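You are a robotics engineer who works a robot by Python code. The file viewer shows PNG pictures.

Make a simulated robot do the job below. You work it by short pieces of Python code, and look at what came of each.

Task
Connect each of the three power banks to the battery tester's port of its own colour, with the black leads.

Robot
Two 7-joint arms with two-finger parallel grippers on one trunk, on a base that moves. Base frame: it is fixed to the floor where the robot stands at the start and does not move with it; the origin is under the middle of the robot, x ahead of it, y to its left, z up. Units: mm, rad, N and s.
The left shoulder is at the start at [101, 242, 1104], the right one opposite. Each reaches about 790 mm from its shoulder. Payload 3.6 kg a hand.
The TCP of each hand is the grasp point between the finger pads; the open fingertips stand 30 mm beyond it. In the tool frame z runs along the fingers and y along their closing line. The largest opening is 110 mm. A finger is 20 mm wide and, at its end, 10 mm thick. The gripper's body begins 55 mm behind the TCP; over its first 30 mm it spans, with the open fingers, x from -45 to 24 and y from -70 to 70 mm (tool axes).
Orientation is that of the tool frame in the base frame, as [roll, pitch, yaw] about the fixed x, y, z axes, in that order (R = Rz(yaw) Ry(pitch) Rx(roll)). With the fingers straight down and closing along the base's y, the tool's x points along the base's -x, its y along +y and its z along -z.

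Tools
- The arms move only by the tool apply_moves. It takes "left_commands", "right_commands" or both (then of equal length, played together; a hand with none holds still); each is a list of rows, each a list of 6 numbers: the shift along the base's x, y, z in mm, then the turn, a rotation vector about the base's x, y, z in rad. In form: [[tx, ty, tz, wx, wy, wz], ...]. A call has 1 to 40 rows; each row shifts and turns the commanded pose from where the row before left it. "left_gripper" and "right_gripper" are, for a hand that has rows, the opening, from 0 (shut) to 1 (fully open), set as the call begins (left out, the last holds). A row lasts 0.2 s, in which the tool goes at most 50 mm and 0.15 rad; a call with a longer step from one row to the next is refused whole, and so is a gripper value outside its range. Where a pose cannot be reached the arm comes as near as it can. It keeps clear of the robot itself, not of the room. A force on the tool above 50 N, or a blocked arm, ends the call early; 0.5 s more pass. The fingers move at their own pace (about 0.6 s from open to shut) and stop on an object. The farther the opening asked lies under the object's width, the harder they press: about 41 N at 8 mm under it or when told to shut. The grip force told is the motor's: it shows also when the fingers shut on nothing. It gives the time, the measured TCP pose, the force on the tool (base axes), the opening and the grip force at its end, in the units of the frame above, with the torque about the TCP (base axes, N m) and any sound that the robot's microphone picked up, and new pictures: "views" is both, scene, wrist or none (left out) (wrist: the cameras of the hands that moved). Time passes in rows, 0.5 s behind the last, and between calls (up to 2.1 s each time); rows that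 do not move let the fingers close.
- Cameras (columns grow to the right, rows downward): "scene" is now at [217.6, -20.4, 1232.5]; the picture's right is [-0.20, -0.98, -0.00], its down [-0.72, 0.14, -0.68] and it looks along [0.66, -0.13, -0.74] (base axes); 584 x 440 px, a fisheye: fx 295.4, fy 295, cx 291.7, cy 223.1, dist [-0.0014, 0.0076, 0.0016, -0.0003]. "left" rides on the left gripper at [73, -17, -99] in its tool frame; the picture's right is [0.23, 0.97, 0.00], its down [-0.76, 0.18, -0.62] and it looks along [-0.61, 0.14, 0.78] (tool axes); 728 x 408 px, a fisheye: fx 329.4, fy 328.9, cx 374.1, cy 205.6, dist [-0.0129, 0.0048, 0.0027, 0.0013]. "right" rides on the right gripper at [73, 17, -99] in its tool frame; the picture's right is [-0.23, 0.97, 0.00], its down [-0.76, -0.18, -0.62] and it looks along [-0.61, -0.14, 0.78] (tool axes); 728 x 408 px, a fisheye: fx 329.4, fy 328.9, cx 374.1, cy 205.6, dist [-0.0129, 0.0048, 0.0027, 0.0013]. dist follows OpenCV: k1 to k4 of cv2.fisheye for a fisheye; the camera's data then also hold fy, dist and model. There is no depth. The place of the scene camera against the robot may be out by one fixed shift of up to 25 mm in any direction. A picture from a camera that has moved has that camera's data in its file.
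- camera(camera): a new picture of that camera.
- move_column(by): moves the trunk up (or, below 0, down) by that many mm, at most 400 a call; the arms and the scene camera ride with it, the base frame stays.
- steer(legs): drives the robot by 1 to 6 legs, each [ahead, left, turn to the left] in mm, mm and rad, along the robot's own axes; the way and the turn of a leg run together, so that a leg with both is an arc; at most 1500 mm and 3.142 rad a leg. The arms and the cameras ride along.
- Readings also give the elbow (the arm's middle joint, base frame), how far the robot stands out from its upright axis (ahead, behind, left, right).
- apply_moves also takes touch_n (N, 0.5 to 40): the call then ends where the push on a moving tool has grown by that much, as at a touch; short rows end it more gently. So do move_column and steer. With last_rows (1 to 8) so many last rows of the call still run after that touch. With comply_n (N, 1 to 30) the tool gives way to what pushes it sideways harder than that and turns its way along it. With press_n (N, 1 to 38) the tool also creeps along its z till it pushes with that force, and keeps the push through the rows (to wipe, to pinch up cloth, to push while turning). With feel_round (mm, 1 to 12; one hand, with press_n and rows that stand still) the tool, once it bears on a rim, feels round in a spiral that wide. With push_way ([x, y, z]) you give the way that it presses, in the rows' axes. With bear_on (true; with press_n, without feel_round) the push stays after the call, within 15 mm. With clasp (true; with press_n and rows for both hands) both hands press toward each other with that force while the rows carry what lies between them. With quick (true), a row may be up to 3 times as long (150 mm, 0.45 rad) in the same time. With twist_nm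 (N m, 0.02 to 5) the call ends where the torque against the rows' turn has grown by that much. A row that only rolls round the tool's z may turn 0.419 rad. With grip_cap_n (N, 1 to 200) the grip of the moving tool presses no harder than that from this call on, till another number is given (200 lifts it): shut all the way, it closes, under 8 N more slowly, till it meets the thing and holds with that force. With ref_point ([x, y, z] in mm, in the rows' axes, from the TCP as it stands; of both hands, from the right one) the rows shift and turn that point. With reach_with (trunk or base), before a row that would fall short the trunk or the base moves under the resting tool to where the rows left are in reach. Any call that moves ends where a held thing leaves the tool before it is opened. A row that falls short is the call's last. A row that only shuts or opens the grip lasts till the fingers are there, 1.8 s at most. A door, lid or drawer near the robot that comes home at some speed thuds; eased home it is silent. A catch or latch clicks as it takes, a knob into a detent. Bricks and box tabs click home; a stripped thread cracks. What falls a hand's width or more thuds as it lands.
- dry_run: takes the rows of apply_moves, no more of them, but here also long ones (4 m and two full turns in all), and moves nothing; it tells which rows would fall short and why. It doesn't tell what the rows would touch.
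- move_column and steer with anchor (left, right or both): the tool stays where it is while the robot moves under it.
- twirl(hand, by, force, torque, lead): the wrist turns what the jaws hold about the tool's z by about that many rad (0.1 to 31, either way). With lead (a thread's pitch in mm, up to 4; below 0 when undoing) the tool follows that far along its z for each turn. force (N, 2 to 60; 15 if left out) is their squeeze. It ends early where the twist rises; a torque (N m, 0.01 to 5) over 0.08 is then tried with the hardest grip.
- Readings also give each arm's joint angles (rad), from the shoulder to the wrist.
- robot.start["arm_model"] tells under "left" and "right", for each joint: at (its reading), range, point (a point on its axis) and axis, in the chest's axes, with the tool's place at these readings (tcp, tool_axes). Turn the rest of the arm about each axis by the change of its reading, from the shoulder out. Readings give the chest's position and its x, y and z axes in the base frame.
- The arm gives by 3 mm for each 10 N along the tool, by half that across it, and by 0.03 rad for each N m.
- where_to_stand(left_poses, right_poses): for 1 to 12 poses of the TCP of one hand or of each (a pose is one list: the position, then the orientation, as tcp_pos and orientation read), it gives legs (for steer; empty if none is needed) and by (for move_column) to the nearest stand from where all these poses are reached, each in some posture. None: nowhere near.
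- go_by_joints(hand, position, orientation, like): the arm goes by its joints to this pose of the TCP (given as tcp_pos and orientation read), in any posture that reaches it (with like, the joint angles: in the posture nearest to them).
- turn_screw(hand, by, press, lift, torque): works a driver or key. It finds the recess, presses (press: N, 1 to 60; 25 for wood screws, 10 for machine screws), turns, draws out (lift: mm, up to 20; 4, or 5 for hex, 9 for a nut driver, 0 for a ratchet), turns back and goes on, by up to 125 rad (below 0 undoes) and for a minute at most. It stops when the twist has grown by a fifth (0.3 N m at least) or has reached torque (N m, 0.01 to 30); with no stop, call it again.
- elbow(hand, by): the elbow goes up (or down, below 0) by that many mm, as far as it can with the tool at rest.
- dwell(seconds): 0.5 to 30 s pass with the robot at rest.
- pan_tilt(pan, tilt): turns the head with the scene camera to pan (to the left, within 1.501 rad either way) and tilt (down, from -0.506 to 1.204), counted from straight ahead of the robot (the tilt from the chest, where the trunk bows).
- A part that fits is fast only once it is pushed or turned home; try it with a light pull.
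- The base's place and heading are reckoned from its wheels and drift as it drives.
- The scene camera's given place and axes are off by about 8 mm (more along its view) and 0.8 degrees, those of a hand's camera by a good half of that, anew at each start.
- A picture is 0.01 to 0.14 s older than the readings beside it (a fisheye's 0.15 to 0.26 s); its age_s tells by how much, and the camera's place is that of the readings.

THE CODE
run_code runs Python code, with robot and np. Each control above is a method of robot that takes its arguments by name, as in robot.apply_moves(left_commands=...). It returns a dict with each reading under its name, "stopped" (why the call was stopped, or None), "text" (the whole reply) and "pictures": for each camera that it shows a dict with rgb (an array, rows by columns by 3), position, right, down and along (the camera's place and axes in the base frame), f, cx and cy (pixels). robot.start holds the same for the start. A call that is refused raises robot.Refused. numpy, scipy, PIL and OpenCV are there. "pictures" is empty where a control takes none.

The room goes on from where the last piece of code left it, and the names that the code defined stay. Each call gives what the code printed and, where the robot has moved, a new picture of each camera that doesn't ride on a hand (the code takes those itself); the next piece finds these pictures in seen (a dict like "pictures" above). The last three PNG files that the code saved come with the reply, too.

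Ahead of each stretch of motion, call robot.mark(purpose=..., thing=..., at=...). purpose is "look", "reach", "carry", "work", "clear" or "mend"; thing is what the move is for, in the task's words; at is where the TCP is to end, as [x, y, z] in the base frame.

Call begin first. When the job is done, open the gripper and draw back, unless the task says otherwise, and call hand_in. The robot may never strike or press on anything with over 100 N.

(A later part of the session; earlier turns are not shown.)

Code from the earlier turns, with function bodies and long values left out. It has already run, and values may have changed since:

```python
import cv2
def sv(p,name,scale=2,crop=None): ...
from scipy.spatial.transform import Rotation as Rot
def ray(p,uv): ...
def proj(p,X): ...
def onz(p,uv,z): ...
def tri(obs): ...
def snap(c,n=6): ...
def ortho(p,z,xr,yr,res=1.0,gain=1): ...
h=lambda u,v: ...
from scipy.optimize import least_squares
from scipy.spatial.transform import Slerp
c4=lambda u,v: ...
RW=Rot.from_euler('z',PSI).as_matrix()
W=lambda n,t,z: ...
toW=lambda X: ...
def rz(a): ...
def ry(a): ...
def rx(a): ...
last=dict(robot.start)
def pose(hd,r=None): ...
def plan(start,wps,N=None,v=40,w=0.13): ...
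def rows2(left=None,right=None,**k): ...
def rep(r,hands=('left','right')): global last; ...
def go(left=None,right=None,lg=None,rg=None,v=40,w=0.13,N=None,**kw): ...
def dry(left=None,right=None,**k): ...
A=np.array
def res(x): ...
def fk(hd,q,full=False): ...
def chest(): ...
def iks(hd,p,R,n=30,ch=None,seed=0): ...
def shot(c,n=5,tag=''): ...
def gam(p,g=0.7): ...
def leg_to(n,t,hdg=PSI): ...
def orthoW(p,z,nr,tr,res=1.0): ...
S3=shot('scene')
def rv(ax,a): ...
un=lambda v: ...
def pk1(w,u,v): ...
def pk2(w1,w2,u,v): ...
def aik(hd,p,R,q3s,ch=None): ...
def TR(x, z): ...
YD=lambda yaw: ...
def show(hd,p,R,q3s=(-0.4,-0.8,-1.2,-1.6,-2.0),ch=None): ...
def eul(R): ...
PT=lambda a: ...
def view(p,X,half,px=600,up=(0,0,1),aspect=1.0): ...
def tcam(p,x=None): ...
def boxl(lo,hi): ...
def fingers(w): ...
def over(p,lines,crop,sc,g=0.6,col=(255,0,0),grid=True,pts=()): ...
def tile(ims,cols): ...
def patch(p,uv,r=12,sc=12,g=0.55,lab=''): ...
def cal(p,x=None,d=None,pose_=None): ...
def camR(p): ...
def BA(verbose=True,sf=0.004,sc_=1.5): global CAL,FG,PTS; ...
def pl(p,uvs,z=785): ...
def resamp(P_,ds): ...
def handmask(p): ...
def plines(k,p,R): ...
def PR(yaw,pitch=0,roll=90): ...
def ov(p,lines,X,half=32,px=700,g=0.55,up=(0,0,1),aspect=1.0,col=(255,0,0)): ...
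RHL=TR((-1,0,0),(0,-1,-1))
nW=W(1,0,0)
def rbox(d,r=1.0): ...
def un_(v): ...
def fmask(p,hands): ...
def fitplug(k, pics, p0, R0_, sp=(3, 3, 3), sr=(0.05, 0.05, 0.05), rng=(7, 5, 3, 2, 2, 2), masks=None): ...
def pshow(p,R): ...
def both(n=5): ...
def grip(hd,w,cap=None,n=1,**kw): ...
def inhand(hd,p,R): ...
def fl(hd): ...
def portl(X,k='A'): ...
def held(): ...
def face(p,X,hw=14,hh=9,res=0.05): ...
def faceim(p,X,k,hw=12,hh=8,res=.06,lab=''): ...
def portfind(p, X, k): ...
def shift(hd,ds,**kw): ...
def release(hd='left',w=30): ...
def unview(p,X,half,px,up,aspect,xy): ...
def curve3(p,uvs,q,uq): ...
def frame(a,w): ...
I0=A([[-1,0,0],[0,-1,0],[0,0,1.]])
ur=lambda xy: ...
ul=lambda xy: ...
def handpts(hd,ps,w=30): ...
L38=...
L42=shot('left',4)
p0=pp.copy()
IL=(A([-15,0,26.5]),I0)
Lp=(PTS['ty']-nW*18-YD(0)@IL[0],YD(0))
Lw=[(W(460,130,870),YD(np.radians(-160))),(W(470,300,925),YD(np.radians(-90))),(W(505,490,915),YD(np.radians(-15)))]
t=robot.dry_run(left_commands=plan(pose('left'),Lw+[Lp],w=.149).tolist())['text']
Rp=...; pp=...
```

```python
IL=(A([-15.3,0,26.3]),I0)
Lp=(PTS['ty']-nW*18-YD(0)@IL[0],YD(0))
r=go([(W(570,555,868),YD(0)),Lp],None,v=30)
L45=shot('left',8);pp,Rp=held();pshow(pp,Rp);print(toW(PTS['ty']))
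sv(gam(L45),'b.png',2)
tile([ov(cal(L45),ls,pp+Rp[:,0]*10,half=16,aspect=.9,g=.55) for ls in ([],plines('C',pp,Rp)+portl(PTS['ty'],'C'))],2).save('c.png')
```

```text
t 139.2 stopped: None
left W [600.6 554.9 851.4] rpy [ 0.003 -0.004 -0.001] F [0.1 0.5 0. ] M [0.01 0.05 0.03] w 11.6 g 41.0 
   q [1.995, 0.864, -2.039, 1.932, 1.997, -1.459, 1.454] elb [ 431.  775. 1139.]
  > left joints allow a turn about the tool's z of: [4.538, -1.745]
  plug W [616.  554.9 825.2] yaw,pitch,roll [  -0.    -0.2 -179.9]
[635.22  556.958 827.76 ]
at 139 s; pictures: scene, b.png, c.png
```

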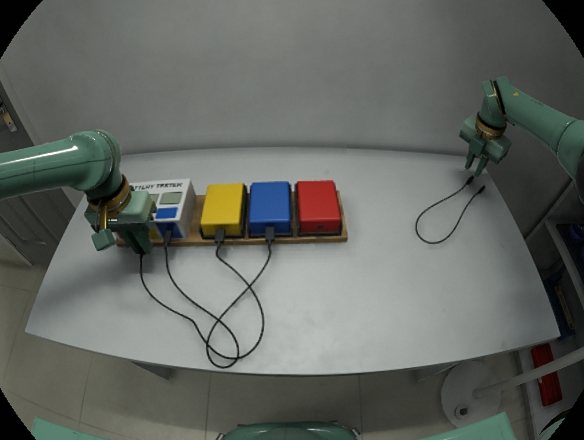

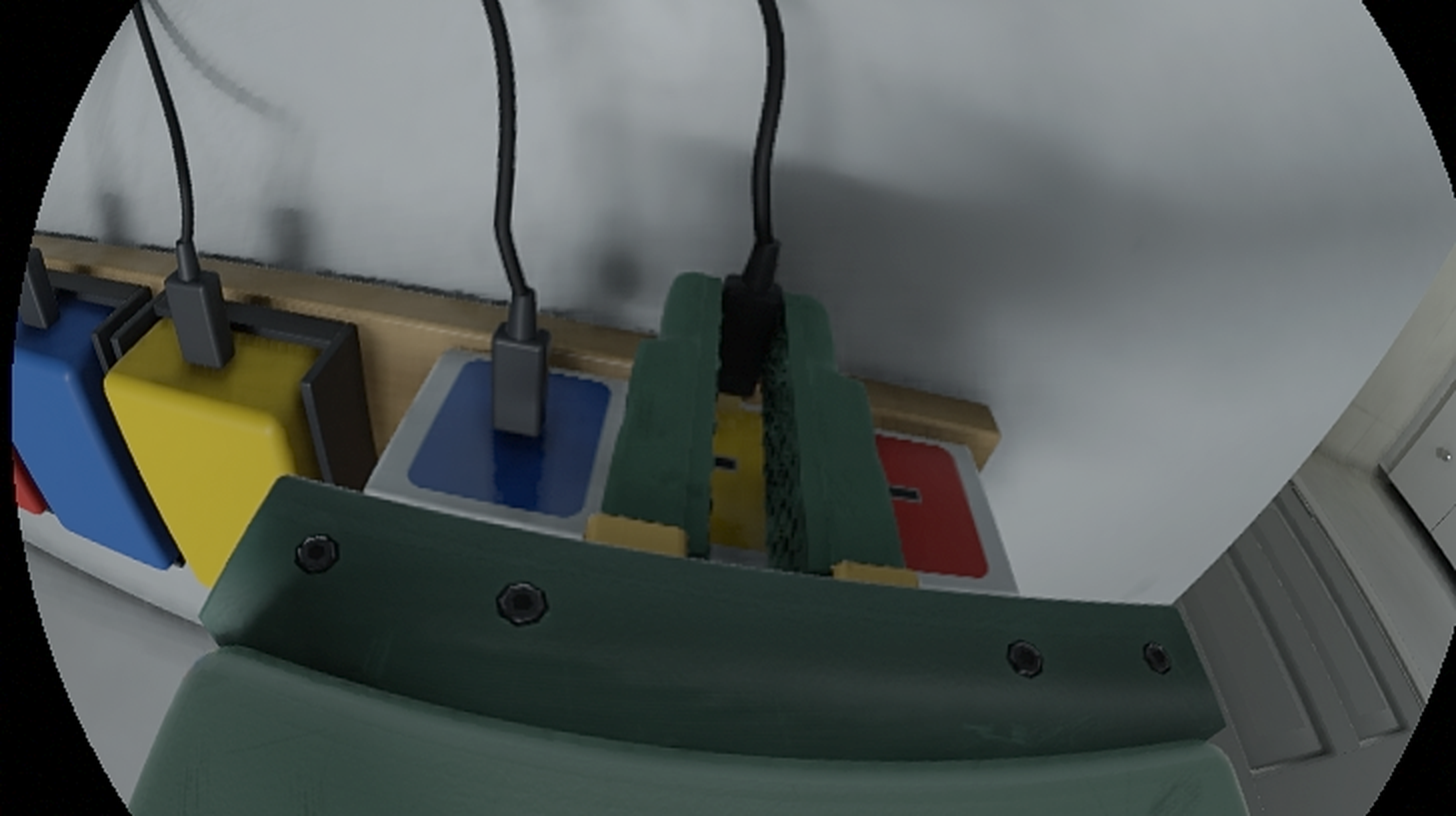

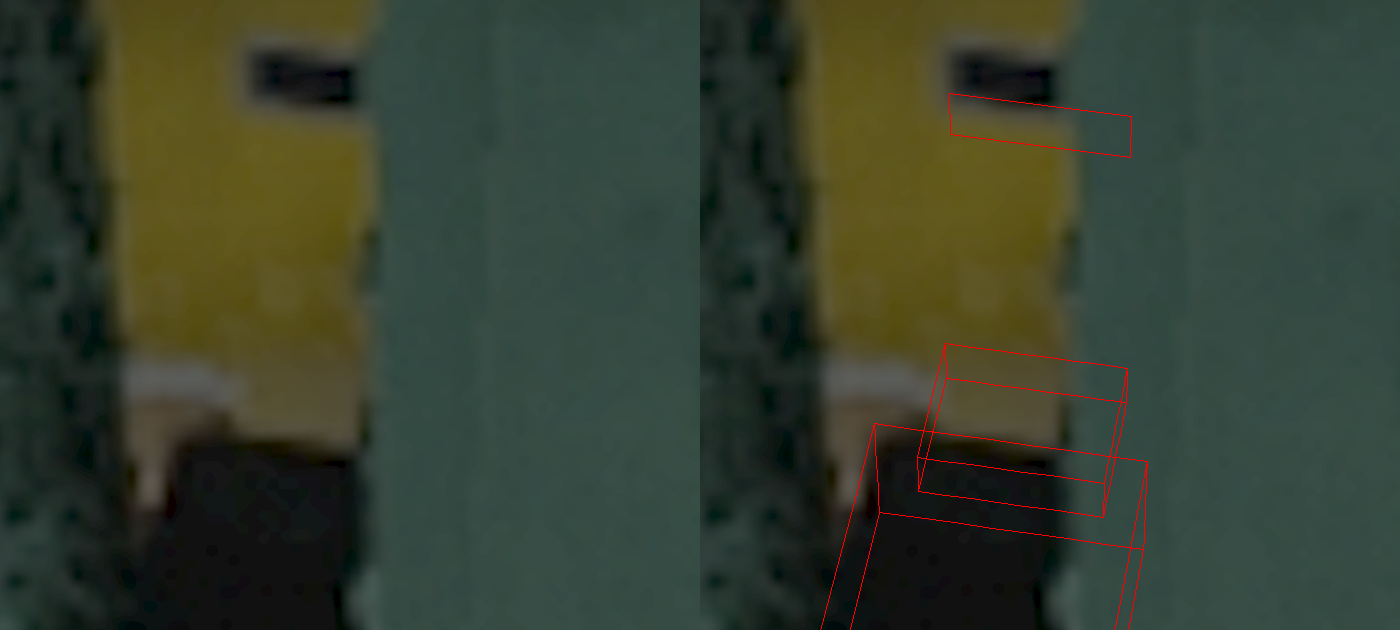

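```python
def onn(p,uv,n):
    d=toW(ray(p,uv));o=toW(p['position']);return W(*(o+d*(n-o[0])/d[0]))
def relpose(ref,cur,feats):
    qr,qc=cal(ref),cal(cur);ob=[]
    for uv,n in feats:
        X=onn(qr,h(*uv),n);a=face(qr,X,6,6,.1).astype(np.float32);b=face(qc,X,11,11,.1).astype(np.float32)
        m=cv2.matchTemplate(b,a,cv2.TM_CCOEFF_NORMED);_,mx,_,l=cv2.minMaxLoc(m);Y=X+W(0,-(l[0]-50)*.1,-(l[1]-50)*.1)
        print(toW(X).round(1),toW(Y-X).round(1),round(mx,2))
        if mx>.88:ob.append((X,proj(qc,Y)))
    f=least_squares(lambda d:np.r_[np.ravel([proj(cal(cur,d=d),X)-uv for X,uv in ob])/.3,d/[3,3,3,.002,.002,.002]],np.zeros(6),x_scale=[1,1,1,.001,.001,.001],loss='soft_l1')
    print('pose corr W',toW(f.x[:3]).round(2),toW(f.x[3:]).round(4),'res',np.abs(f.fun[:-6]*.3).max().round(2));return f.x
d=relpose(L38,L45,[((984,448),635),((1020,572),635),((1057,508),635),((1113,455),628),((1085,465),635),((1132,580),635),((468,404),632),((440,450),639),((568,532),635)])
S8=shot('scene',8)
for nm,bx in (('trayR',(325,222,355,248)),('tester',(178,172,202,215)),('trayM',(180,232,210,250)),('tableFR',(545,325,570,348)),('tableFL',(18,322,42,342))):
    a=S3['rgb'][bx[1]:bx[3],bx[0]:bx[2]].mean(2).astype(np.float32);b=S8['rgb'][bx[1]:bx[3],bx[0]:bx[2]].mean(2).astype(np.float32)
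    print(nm,cv2.findTransformECC(a,b,np.eye(2,3,dtype=np.float32),cv2.MOTION_TRANSLATION)[1][:,2])
```

```text
[635.  587.4 808.8] [ 0.  -3.1  0.8] 0.05
[635.  584.1 855.7] [-0.   5.  -2.8] 0.44
[635.  606.2 830.3] [0.  0.1 1.3] 0.81
[628.  634.9 808.9] [0.  1.3 1.8] 0.93
[635.  627.8 807.7] [-0.  -0.9  1.4] 0.92
[635.  624.1 855.4] [ 0.  -0.4  0.4] 0.94
[632.  447.  832.4] [0.  3.2 1.7] 0.85
[639.  442.8 842.2] [0.  3.2 2. ] 0.97
[635.  477.6 861.9] [-0.   5.  -1.7] 0.61
pose corr W [-2.2  -1.03  0.81] [ 0.003  0.001 -0.003] res 3.25
trayR [-0.526  0.315]
tester [0.321 0.432]
trayM [0.636 0.201]
tableFR [-0.804  0.282]
tableFL [ 0.989 -0.119]
at 139 s; pictures: none, as the robot has not moved
```

```python
robot.mark(purpose='work',thing="USB-C plug into the tester's yellow port",at=W(620,556.8,854.2).tolist())
r=shift('left',[(4,1,1.6),(4,.8,1.4),(2.5,0,0)],touch_n=4)
L46=shot('left',8);pp,Rp=held();pshow(pp,Rp)
tile([ov(cal(L46),ls,PTS['ty']-nW*4,half=16,aspect=.8,g=.5) for ls in ([],plines('C',pp,Rp)+portl(PTS['ty'],'C'))],2).save('c.png')
```

```text
t 140.8 stopped: None
left W [612.4 558.9 853.4] rpy [ 0.002  0.    -0.003] F [-1.8 -0.4 -3.2] M [-0.01  0.14  0.02] w 11.6 g 40.6 
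   q [1.995, 0.85, -2.026, 1.881, 2.026, -1.471, 1.415] elb [ 439.  768. 1135.]
  > left joints allow a turn about the tool's z of: [4.538, -1.745]
  plug W [627.7 558.9 827.1] yaw,pitch,roll [  -0.1    0.  -179.9]
at 141 s; pictures: scene, c.png
```

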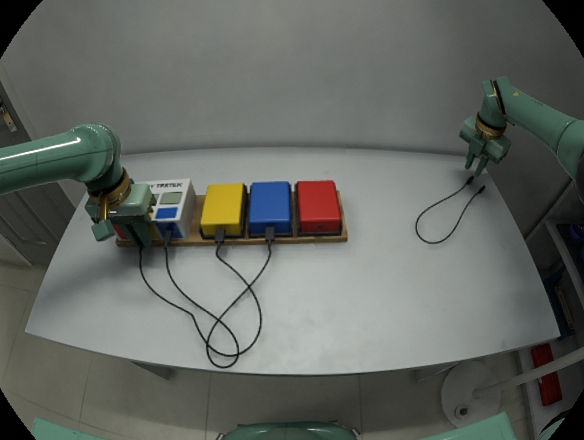

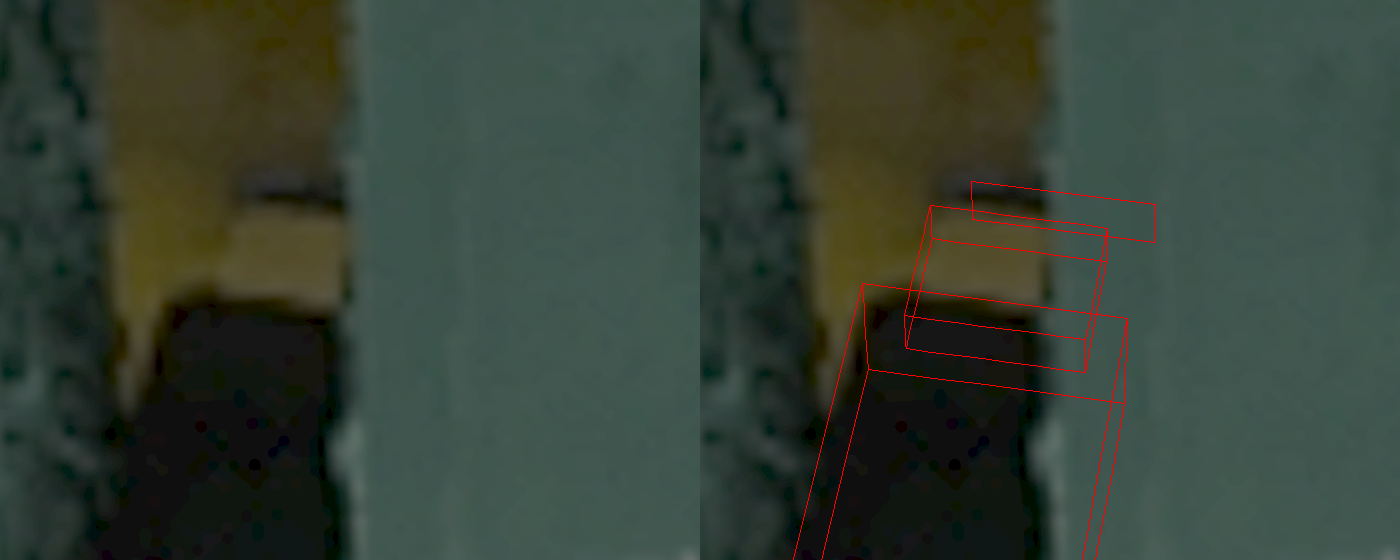

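```python
r=rep(robot.dwell(seconds=0.6),['left'])
L47=shot('left',8);pp,Rp=held();pshow(pp,Rp)
tile([ov(cal(L47),ls,PTS['ty']-nW*4,half=16,aspect=.8,g=.5) for ls in ([],plines('C',pp,Rp)+portl(PTS['ty'],'C'))],2).save('c.png');sv(gam(L47),'b.png',2)
```

```text
t 141.4 stopped: None
left W [612.5 558.9 853.5] rpy [ 0.002  0.    -0.003] F [-2.6 -0.4 -3.8] M [0.01 0.13 0.  ] w 11.6 g 40.6 
   q [1.995, 0.85, -2.026, 1.88, 2.028, -1.473, 1.415] elb [ 434.  768. 1137.]
  plug W [627.8 558.9 827.2] yaw,pitch,roll [  -0.1    0.  -179.9]
at 141 s; pictures: scene, c.png, b.png
```

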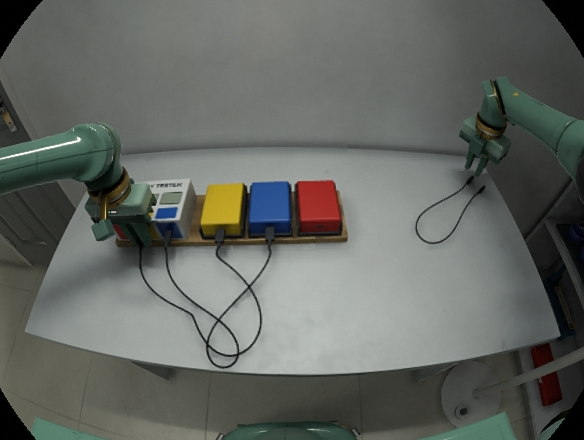

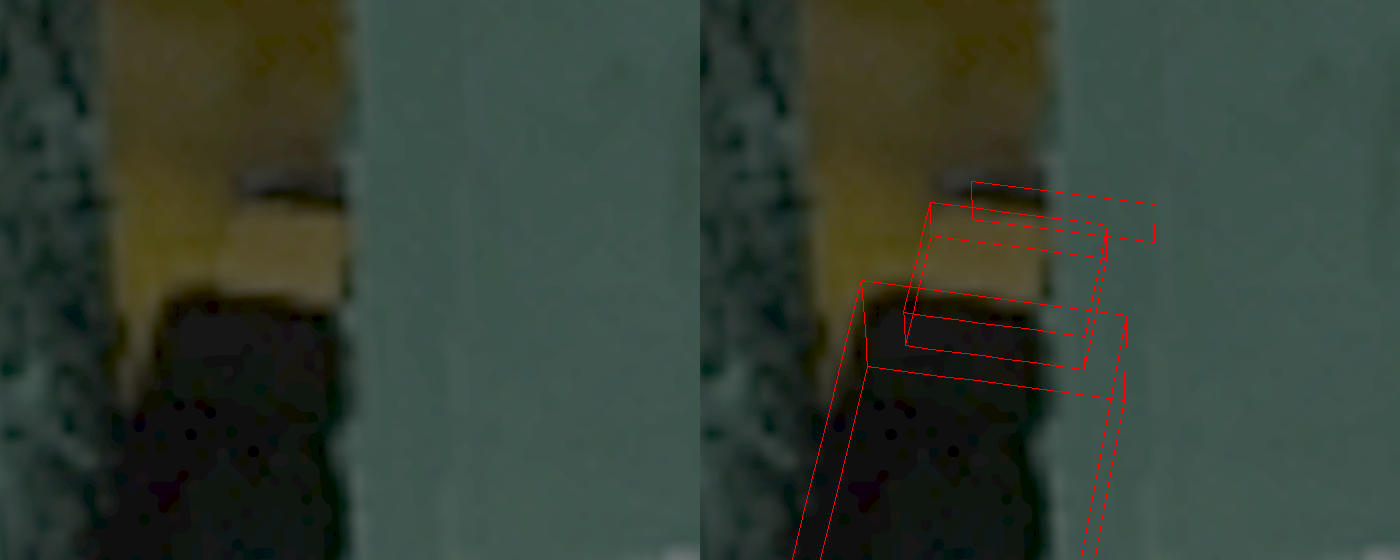

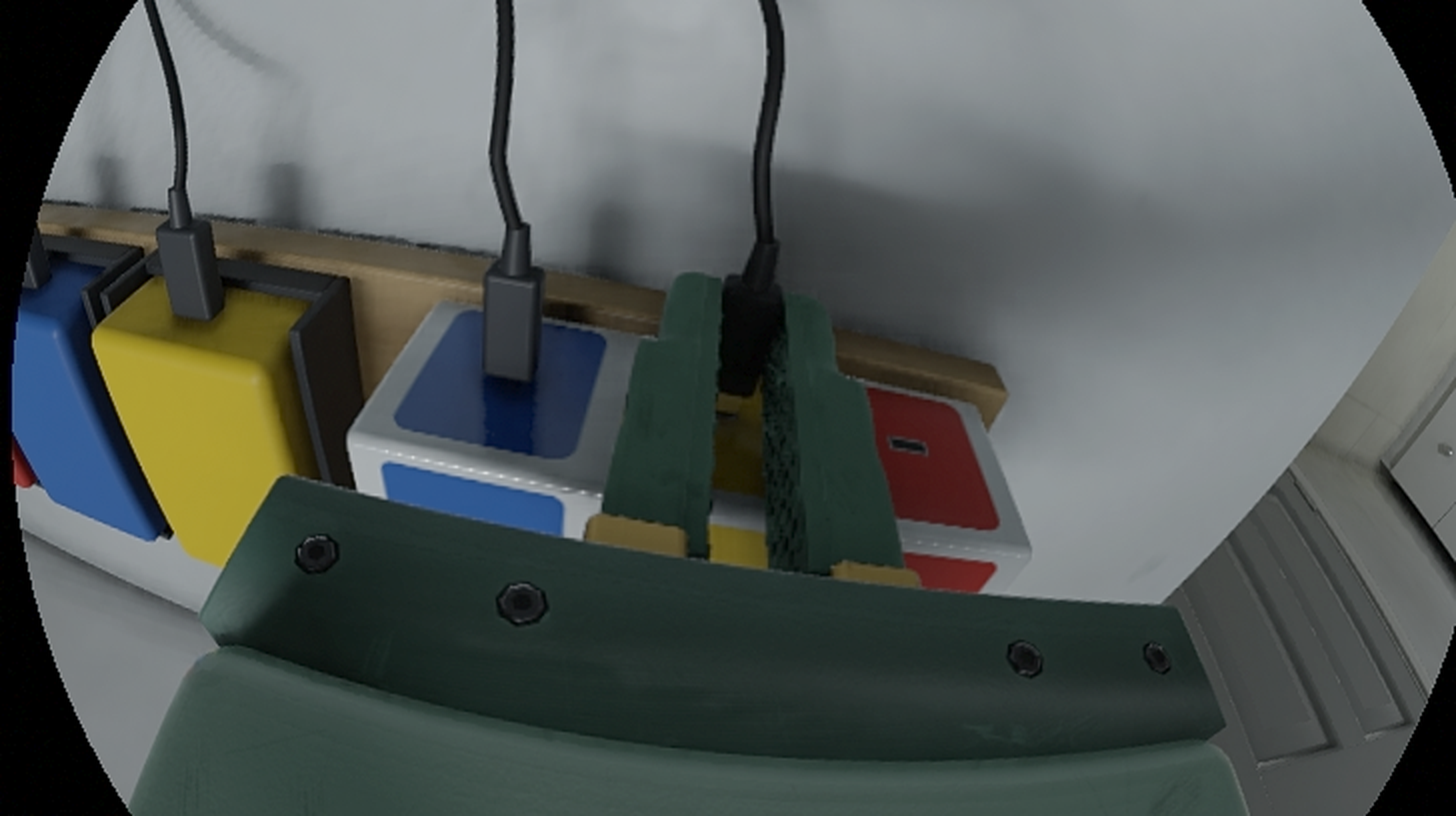

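```python
r=shift('left',[(.3,-.2,-1.2),(.7,0,-.8),(1,0,0),(1,0,0),(0,0,0),(0,0,0),(0,0,0)],touch_n=8)
L48=shot('left',8);pp,Rp=held();pshow(pp,Rp)
tile([ov(cal(L48),ls,PTS['ty']-nW*4,half=16,aspect=.8,g=.5) for ls in ([],plines('C',pp,Rp)+portl(PTS['ty'],'C'))],2).save('c.png')
```

```text
t 143.0 stopped: None
left W [614.7 555.5 854.8] rpy [ 0.007  0.    -0.001] F [-3.8  1.6 -0.9] M [0.06 0.14 0.07] w 11.6 g 41.0 
   q [1.991, 0.84, -2.026, 1.869, 2.032, -1.473, 1.417] elb [ 437.  769. 1137.]
  > left joints allow a turn about the tool's z of: [4.538, -1.745]
  plug W [630.  555.7 828.5] yaw,pitch,roll [  -0.     0.  -179.6]
at 143 s; pictures: scene, c.png
```

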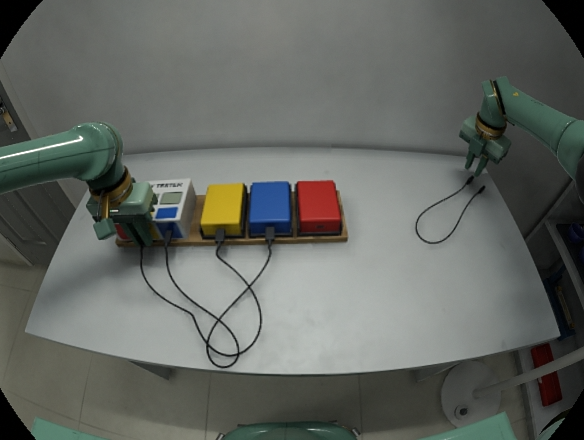

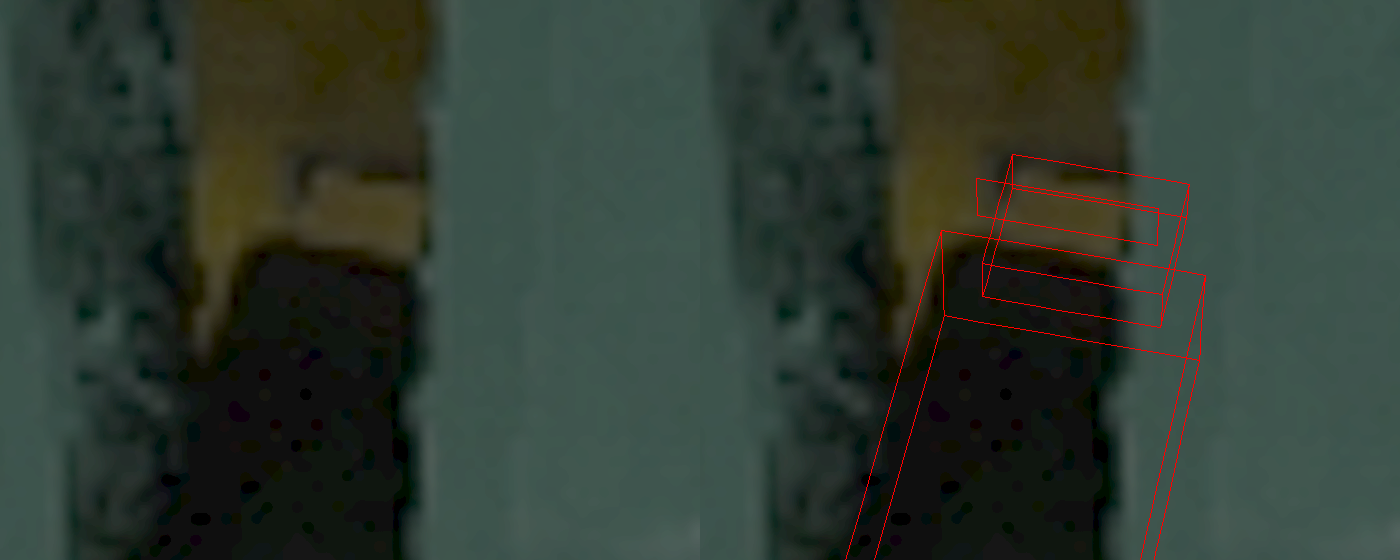

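```python
r=shift('left',[(2,.15,-.1)]*2+[(2,0,0)]*4+[(0,0,0)]*2,touch_n=18)
L49=shot('left',8);pp,Rp=held();pshow(pp,Rp);F=toW(r['left_contact_force'])
if 'snap' in r['text'] and F[0]<-14:
    b=(-F[0]+2.5)*.44
    r=shift('left',[(-b*f,-.1,0) for f in(.3,.3,.22,.18)]+[(0,0,0)]*3)
L50=shot('left',8);pp,Rp=held();pshow(pp,Rp)
tile([ov(cal(p),[],PTS['ty']-nW*4,half=16,aspect=.8,g=.5) for p in (L49,L50)],2).save('c.png')
R39=shot('right',6)
p2,R2_=PTS['A1']*0+W(798.2,-195.6,787.5),PR(-60);p2=p2+R2_[:,0]*13.75
p2,R2_=fitplug('A',[cal(R39)],p2,R2_,sp=(3,.2,3),sr=(.02,.1,.01),rng=(9,7,5,3,2,2));pshow(p2,R2_);print(inhand('right',p2,R2_))
ov(cal(R39),plines('A',p2,R2_),p2-R2_[:,0]*14,up=R2_[:,2],aspect=.6).save('a.png')
```

```text
t 144.8 stopped: None
left W [619.9 557.  854.2] rpy [ 0.002  0.014 -0.002] F [-20.6  -0.3   3.1] M [0.03 0.43 0.04] w 11.6 g 40.6 
   q [1.983, 0.82, -2.019, 1.82, 2.063, -1.484, 1.382] elb [ 445.  765. 1138.]
  > left joints allow a turn about the tool's z of: [4.538, -1.745]
  > heard: snap
  plug W [634.8 557.  827.7] yaw,pitch,roll [  -0.1    0.8 -179.9]
t 146.3 stopped: None
left W [619.4 556.9 853.8] rpy [ 0.005 -0.006  0.   ] F [-0.1  2.2  1.1] M [ 0.03 -0.05  0.03] w 11.6 g 40.8 
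   q [1.986, 0.834, -2.019, 1.854, 2.028, -1.471, 1.408] elb [ 444.  768. 1137.]
  > left joints allow a turn about the tool's z of: [4.538, -1.745]
  plug W [634.8 557.1 827.6] yaw,pitch,roll [   0.    -0.3 -179.7]
fit A n 77 med 0.11 bias 0.0 dx [ 1.664  0.001 -2.331 -0.003  0.067 -0.001]
  plug W [ 807.9 -207.8  787.5] yaw,pitch,roll [-56.2   0.   89.8]
(array([32.855, -3.297, 86.135]), array([[ 0.976,  0.209,  0.059],
       [-0.06 , -0.002,  0.998],
       [ 0.209, -0.978,  0.011]]))
at 146 s; pictures: scene, c.png, a.png
```

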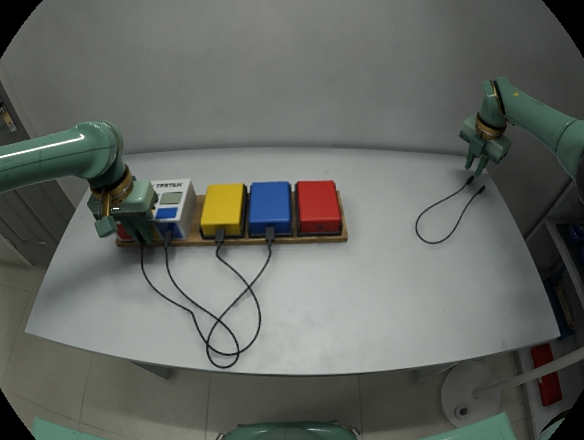

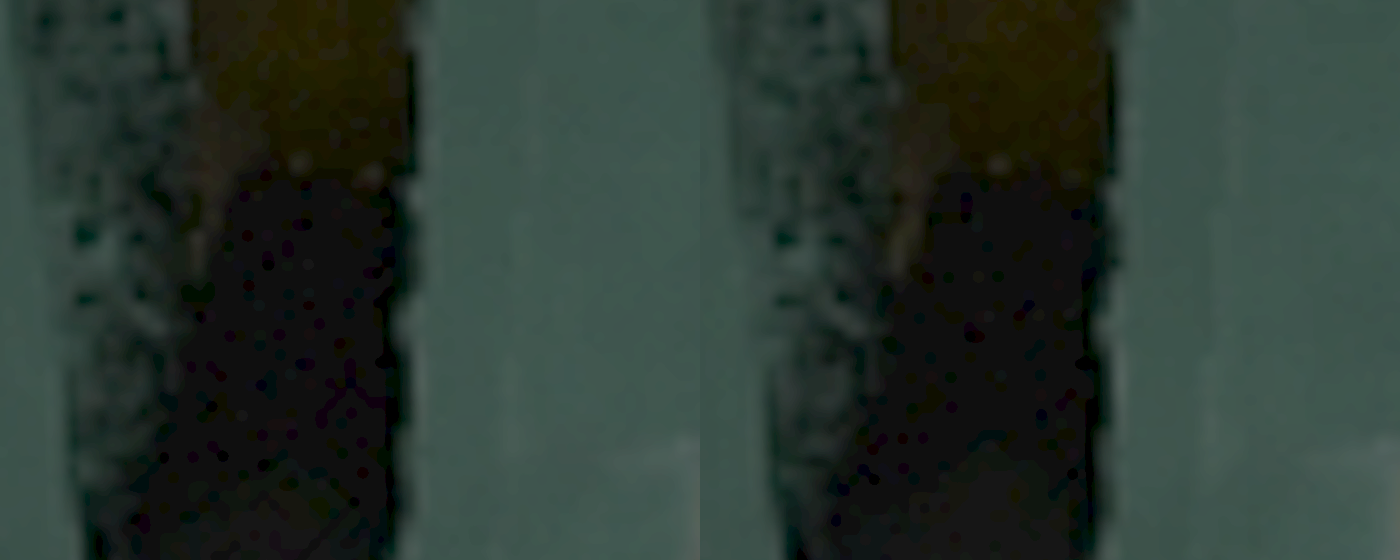

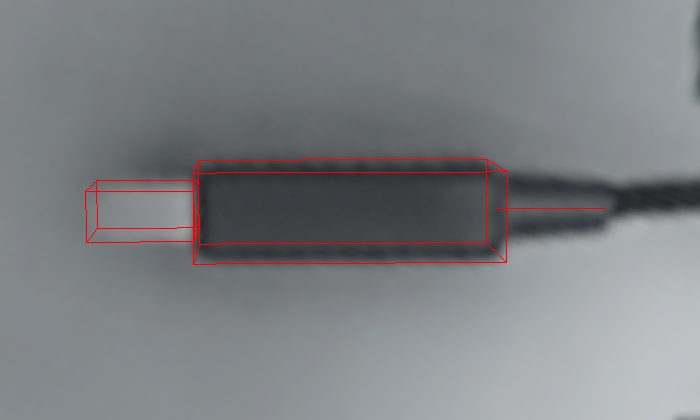

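```python
r=shift('left',[(-.8,0,0)]*2+[(0,0,0)]*3)
L51=shot('left',6)
R2c=PR(-56);p2c=W(766,-219.6,786)+R2c[:,0]*13.5
p2c,R2c=fitplug('C',[cal(R39)],p2c,R2c,sp=(3,.2,3),sr=(.02,.1,.01),rng=(9,7,5,3,2,2));pshow(p2c,R2c);print(inhand('right',p2c,R2c))
tile([ov(cal(R39),plines('C',p2c,R2c),p2c-R2c[:,0]*14,up=R2c[:,2],aspect=.8),ov(cal(L51),[],PTS['ty']-nW*4,half=16,aspect=.8,g=.5)],2).save('a.png')
a=un(R2c[:,0]*[1,1,0]);tl=np.radians(10);Rg=TR(toW(a),toW(a*np.sin(tl)-A([0,0,np.cos(tl)])))
tip=p2c-a*31.3;tip[2]=783;gR=tip-Rg[:,2]*30;print(toW(gR))
H=W(545,370,905);Lst=(H-11*nW-RHL[:,2]*(23+60),RHL)
Lw=[(W(610,557,895),YD(0)),Lst];Rw=[(gR+A([0,0,22]),Rg),(gR,Rg)]
dry(Lw,Rw)
```

```text
t 147.4 stopped: None
left W [619.7 556.  854.5] rpy [ 0.003 -0.012  0.   ] F [4.9 0.2 0.4] M [-0.   -0.08 -0.01] w 11.6 g 40.9 
   q [1.986, 0.84, -2.019, 1.859, 2.021, -1.468, 1.408] elb [ 441.  767. 1135.]
  > left joints allow a turn about the tool's z of: [4.538, -1.745]
fit C n 72 med 0.3 bias 0.29 dx [ 2.515  0.013 -0.667  0.025 -0.002 -0.001]
  plug W [ 775.5 -232.5  786. ] yaw,pitch,roll [-56.1   0.   91.4]
(array([37.295, 37.337, 88.203]), array([[ 0.976,  0.209,  0.054],
       [-0.061,  0.026,  0.998],
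       [ 0.208, -0.977,  0.038]]))
[ 755.155 -202.195  812.544]
10 rows: every row is in reach
at 147 s; pictures: scene, a.png
```

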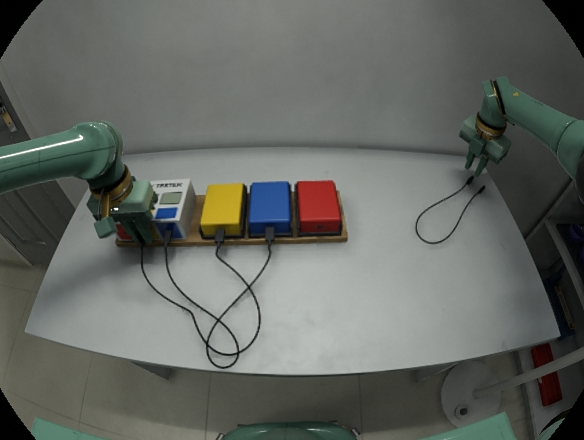

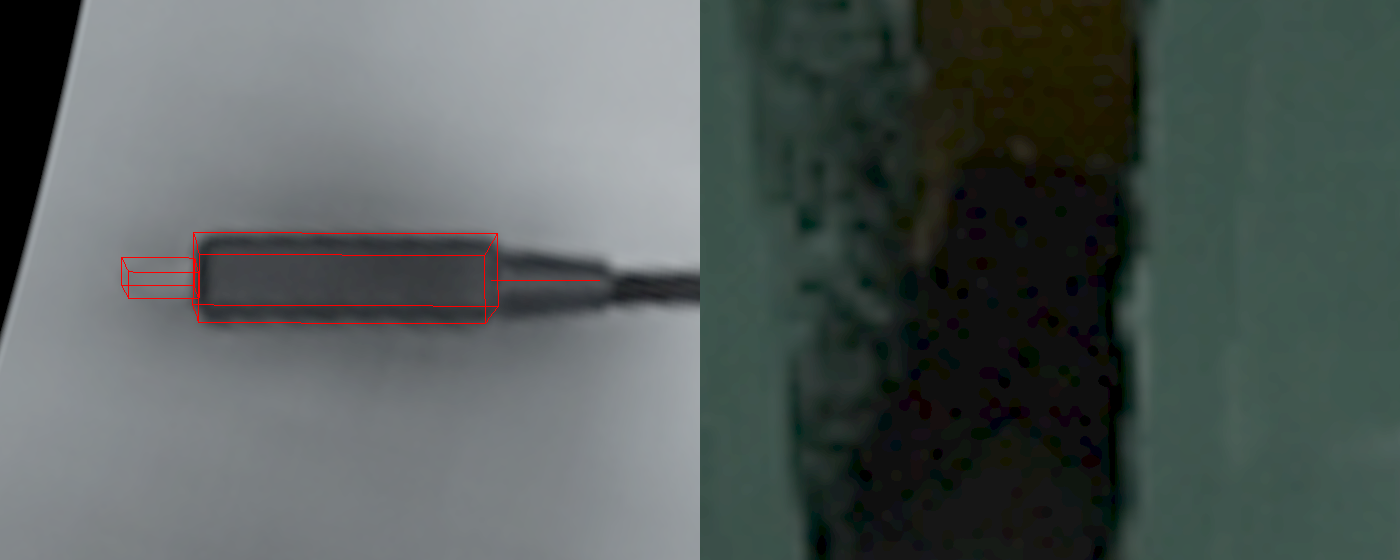

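```python
robot.mark(purpose='clear',thing="USB-C plug in the tester's yellow port",at=Lst[0].tolist())
rep(robot.apply_moves(left_commands=[[*W(1.5,0,0),0,0,0],[0]*6],left_gripper=28/110),['left'])
robot.mark(purpose='reach',thing='third black lead, USB-C plug',at=gR.tolist())
r=go(Lw,[(gR+A([0,0,28]),Rg),(gR+A([0,0,10]),Rg)],rg=24)
R40=shot('right',6)
p2c,R2c=fitplug('C',[cal(R40)],p2c,R2c,sp=(3,.2,3),sr=(.02,.1,.01));pshow(p2c,R2c);print(inhand('right',p2c,R2c))
ov(cal(R40),plines('C',p2c,R2c),p2c-R2c[:,0]*14,up=R2c[:,2],aspect=.8).save('a.png')
```

```text
t 148.0 stopped: None
left W [618.8 556.3 853.9] rpy [ 0.002 -0.002  0.   ] F [-0.7  0.2  0.6] M [-0.03 -0.02 -0.03] w 27.6 g 0.1 
   q [1.984, 0.834, -2.019, 1.855, 2.028, -1.471, 1.405] elb [ 440.  766. 1136.]
  > left joints allow a turn about the tool's z of: [4.538, -1.745]
t 150.5 stopped: None
left W [532.9 428.1 964.8] rpy [-0.785  0.001  0.003] F [0.8 0.2 0.8] M [-0.06 -0.02 -0.02] w 27.6 g 0.1 
   q [1.939, 1.072, -1.752, 2.232, 2.248, -0.92, 1.208] elb [ 387.  813. 1126.]
right W [ 754.  -202.9  823.9] rpy [0.001 0.173 2.157] F [0.5 0.1 0.4] M [-0.02  0.01  0.01] w 24.0 g 0.1 
   q [1.74, 0.78, -1.89, 0.742, -1.881, 1.417, 0.565] elb [ 462. -128. 1083.]
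  > left joints allow a turn about the tool's z of: [5.411, -2.443]
  > right joints allow a turn about the tool's z of: [2.443, -3.491]
fit C n 90 med 0.4 bias 0.4 dx [-2.07   0.034  1.016 -0.054  0.009 -0.002]
  plug W [ 773.5 -231.4  786. ] yaw,pitch,roll [-55.6   0.2  88.3]
(array([27.473, -0.505, 43.252]), array([[ 0.985,  0.174,  0.019],
       [-0.014, -0.029,  0.999],
       [ 0.175, -0.984, -0.026]]))
at 150 s; pictures: scene, a.png
```

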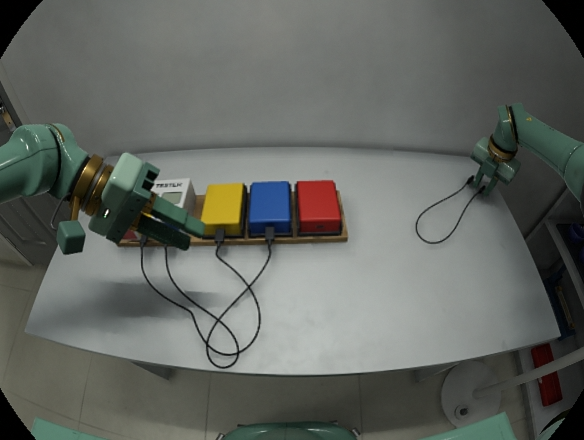

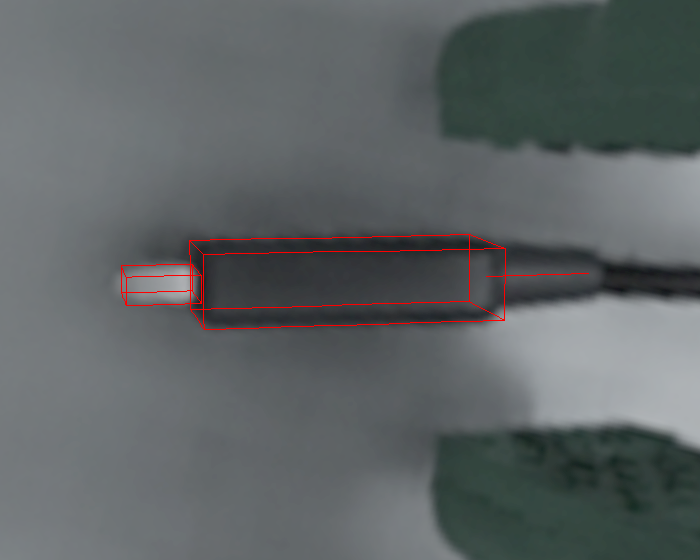

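```python
tip=p2c-a*31.2;tip[2]=782.7;gR=tip-Rg[:,2]*30
r=go(None,[(gR,Rg)],v=4,touch_n=3)
R41=shot('right',5)
p2c,R2c=fitplug('C',[cal(R41)],p2c,R2c,sp=(3,.2,3),sr=(.02,.1,.01));ih=inhand('right',p2c,R2c);print(ih[0]);s_=(ih[0]-[0,0,30])@ih[1][:,0];print('s',s_)
d=a*np.clip(s_-31.2,-2.5,2.5)*(abs(s_-31.2)>.5)
r=rep(robot.apply_moves(right_commands=[[*d,0,0,0]]+[[0]*6]*4,right_gripper=0,grip_cap_n=20),['right'])
R42=shot('right',5)
p2c,R2c=fitplug('C',[cal(R42)],p2c,R2c,sp=(3,.2,3),sr=(.02,.1,.01));IH=inhand('right',p2c,R2c);print(IH,(IH[0]-[0,0,30])@IH[1][:,0])
ov(cal(R42),plines('C',p2c,R2c),p2c-R2c[:,0]*14,up=R2c[:,2],aspect=.8).save('a.png')
```

```text
t 151.9 stopped: None
right W [ 754.4 -200.7  810.8] rpy [0.003 0.169 2.166] F [0.  0.  0.7] M [-0.04  0.02 -0.02] w 24.0 g 0.0 
   q [1.712, 0.775, -1.883, 0.738, -1.874, 1.391, 0.572] elb [ 460. -131. 1076.]
  > right joints allow a turn about the tool's z of: [2.443, -3.491]
fit C n 99 med 0.2 bias 0.1 dx [ 0.994  0.011 -0.723 -0.018 -0.01  -0.001]
[32.399  0.606 30.678]
s 32.037052894616686
t 153.9 stopped: None
right W [ 753.5 -199.2  811.2] rpy [0.005 0.169 2.166] F [-0.4 -0.1  0.9] M [-0.02 -0.01  0.  ] w 6.7 g 35.4 
   q [1.712, 0.768, -1.881, 0.726, -1.873, 1.395, 0.565] elb [ 459. -129. 1076.]
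  > right joints allow a turn about the tool's z of: [2.443, -3.491]
fit C n 69 med 0.2 bias -0.09 dx [-1.978 -0.004 -1.29   0.01   0.009 -0.001]
(array([32.078, -0.681, 31.083]), array([[ 0.985,  0.172,  0.011],
       [-0.005, -0.033,  0.999],
       [ 0.173, -0.984, -0.031]])) 31.787195453258988
at 154 s; pictures: scene, a.png
```

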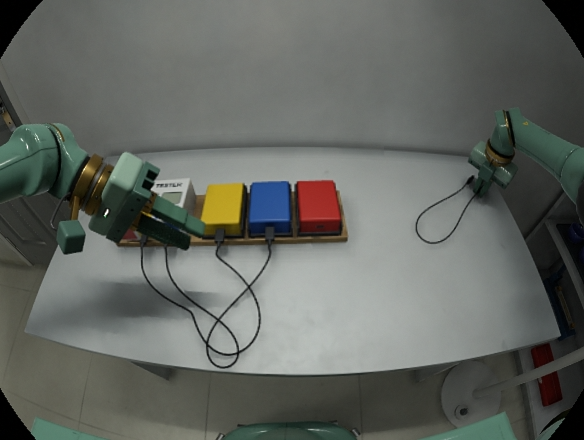

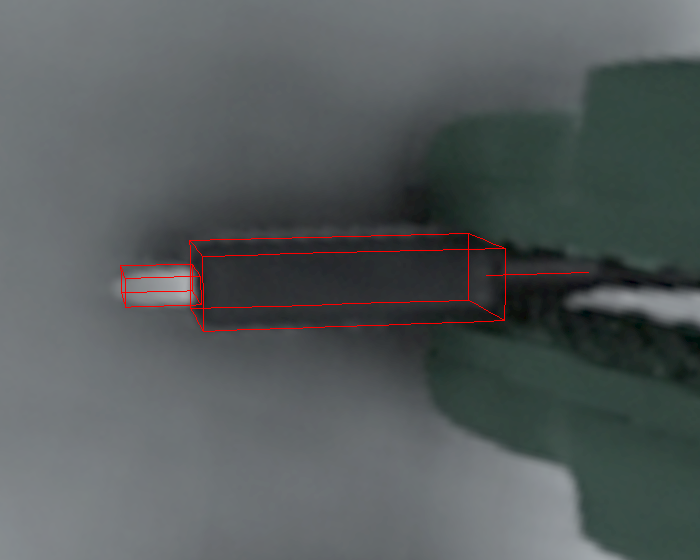

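```python
IH=(A([32.1,-.3,31.0]),ry(-.173)@A([[1,0,0],[0,0,1],[0,-1,0.]]));print(IH[1])
RpH=RW@rx(np.radians(135));RRh=RpH@IH[1].T;Rh=(H-RRh@IH[0],RRh)
Rw=[(W(735,-185,870),Rg),(W(570,30,935),YD(np.radians(165))),(W(515,220,935),Slerp([0,1],Rot.from_matrix([YD(np.pi),RRh]))(.65).as_matrix()),Rh]
t=robot.dry_run(**rows2(None,Rw))['text'];print(t)
if 'every row' in t:
    robot.mark(purpose='carry',thing='third black lead, USB-C plug',at=Rh[0].tolist())
    r=go(None,Rw)
    R43,L52=both(6);tp_,tR_=pose('right')
    pp,Rp=fitplug('C',[cal(R43),cal(L52)],tp_+tR_@IH[0],tR_@IH[1],sp=(3,3,3),sr=(.02,.05,.1));pshow(pp,Rp);print(inhand('right',pp,Rp));print(inhand('left',pp,Rp))
    tile([ov(cal(p),plines('C',pp,Rp)+fl('right'),pp-Rp[:,0]*16,half=32,aspect=.8,up=-Rp[:,2] if p is R43 else Rp[:,1]) for p in (R43,L52)],2).save('c.png');sv(gam(L52),'b.png',2)
```

```text
[[ 0.985  0.172  0.   ]
 [ 0.     0.     1.   ]
 [ 0.172 -0.985  0.   ]]
every row is in reach
t 158.9 stopped: None
right W [508.3 352.5 924.3] rpy [-0.799  0.129  3.019] F [-0.4 -0.5  0.6] M [-0.03 -0.    0.  ] w 6.7 g 35.1 
   q [1.653, 0.552, -1.613, 2.29, -2.414, 0.988, 1.709] elb [ 497.  -71. 1060.]
  > right joints allow a turn about the tool's z of: [2.094, -5.76]
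fit C n 110 med 0.39 bias -0.1 dx [-0.351  0.677  1.027  0.023 -0.014  0.049]
  plug W [545.1 369.3 906.9] yaw,pitch,roll [ -2.5  -1.8 136.7]
(array([31.871,  0.727, 30.272]), array([[ 0.992,  0.124, -0.018],
       [ 0.015,  0.023,  1.   ],
       [ 0.124, -0.992,  0.021]]))
(array([-11.941,  -0.607,  82.494]), array([[-0.998,  0.057,  0.009],
       [-0.056, -0.998,  0.028],
       [ 0.011,  0.027,  1.   ]]))
at 159 s; pictures: scene, c.png, b.png
```

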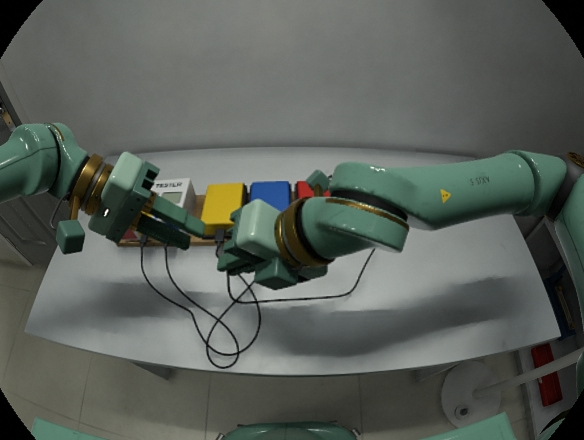

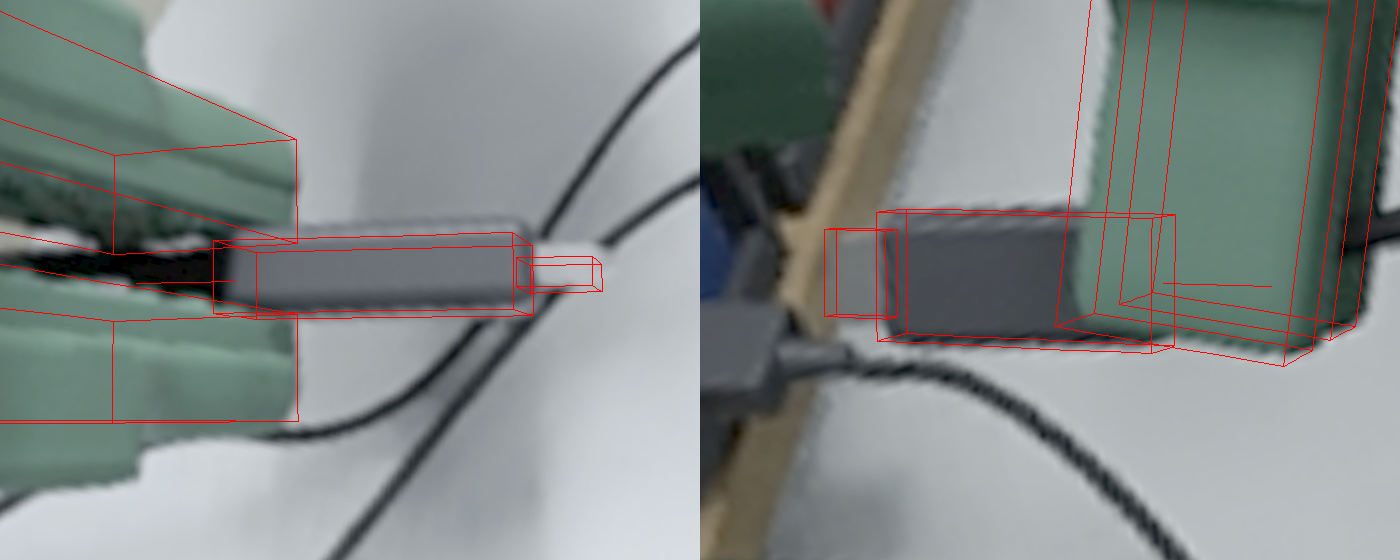

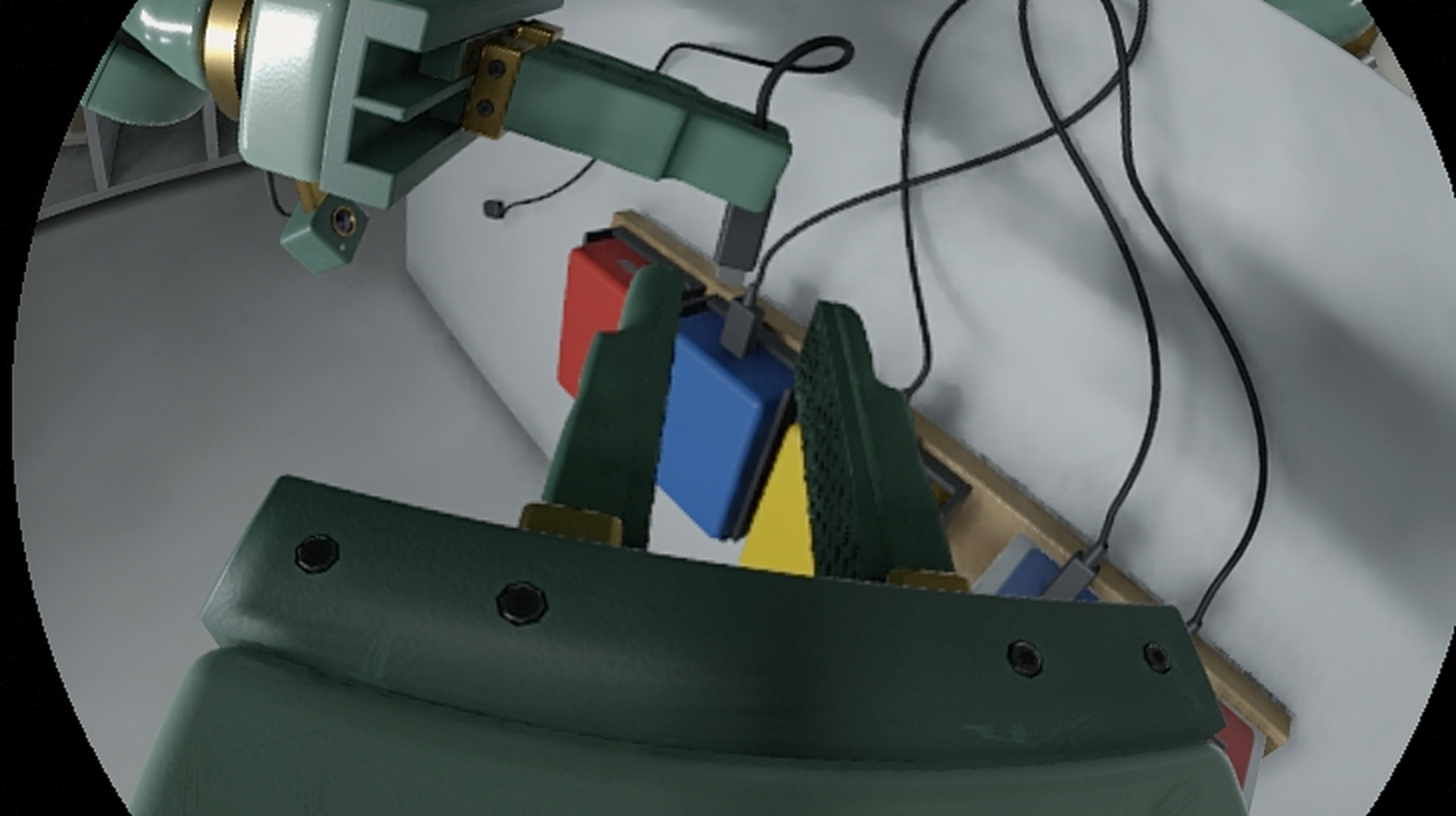

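```python
print('plug image change',np.abs(R43['rgb'][90:140,352:372].astype(float)-R42['rgb'][90:140,352:372]).std())
q,Q=fitplug('C',[cal(R43)],tp_+tR_@IH[0],tR_@IH[1],sp=(1,.3,1),sr=(.01,.01,.03),rng=(3,2,2));print(inhand('right',q,Q))
pp,Rp=fitplug('C',[cal(L52)],tp_+tR_@IH[0],tR_@IH[1],sp=(1.5,1.5,1.5),sr=(.003,.003,.02));print(inhand('left',pp,Rp))
RLg=Rp@I0.T;Lg=(pp-RLg@A([-9.8,0,25]),RLg)
t=robot.dry_run(**rows2([Lg],None,v=18))['text'];print(t)
if 'every row' in t:
    robot.mark(purpose='reach',thing='third black lead, USB-C plug (pass to the left hand)',at=Lg[0].tolist())
    r=go([Lg],None,v=18)
    R44,L53=both(6);print(inhand('left',pp,Rp))
    tile([ov(cal(p),plines('C',pp,Rp)*k,pp-Rp[:,0]*14,half=28,aspect=.7,up=-Rp[:,2] if p['cam']=='right' else Rp[:,1]) for k in (0,1) for p in (R44,L53)],2).save('c.png')
```

```text
plug image change 22.013614269860874
fit C n 70 med 0.43 bias -0.43 dx [ 0.184 -0.066  0.872  0.01  -0.001  0.006]
(array([32.27 ,  0.572, 31.097]), array([[ 0.986,  0.166, -0.003],
       [ 0.001,  0.01 ,  1.   ],
       [ 0.166, -0.986,  0.01 ]]))
fit C n 46 med 0.31 bias 0.31 dx [-1.057  0.474 -0.136 -0.    -0.     0.002]
(array([-11.231,  -0.402,  81.333]), array([[-1.   ,  0.01 , -0.004],
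       [-0.01 , -1.   ,  0.004],
       [-0.004,  0.004,  1.   ]]))
every row is in reach
t 160.2 stopped: None
left W [534.4 388.7 923.6] rpy [-0.785 -0.005 -0.007] F [-1.   0.1  0.4] M [-0.02 -0.01 -0.03] w 27.6 g 0.2 
   q [1.85, 0.927, -1.798, 2.204, 2.025, -0.777, 1.281] elb [ 425.  785. 1109.]
  > left joints allow a turn about the tool's z of: [4.538, -2.618]
(array([-9.971, -1.707, 24.363]), array([[-1.   , -0.002, -0.007],
       [ 0.002, -1.   ,  0.004],
       [-0.007,  0.004,  1.   ]]))
at 160 s; pictures: scene, c.png
```

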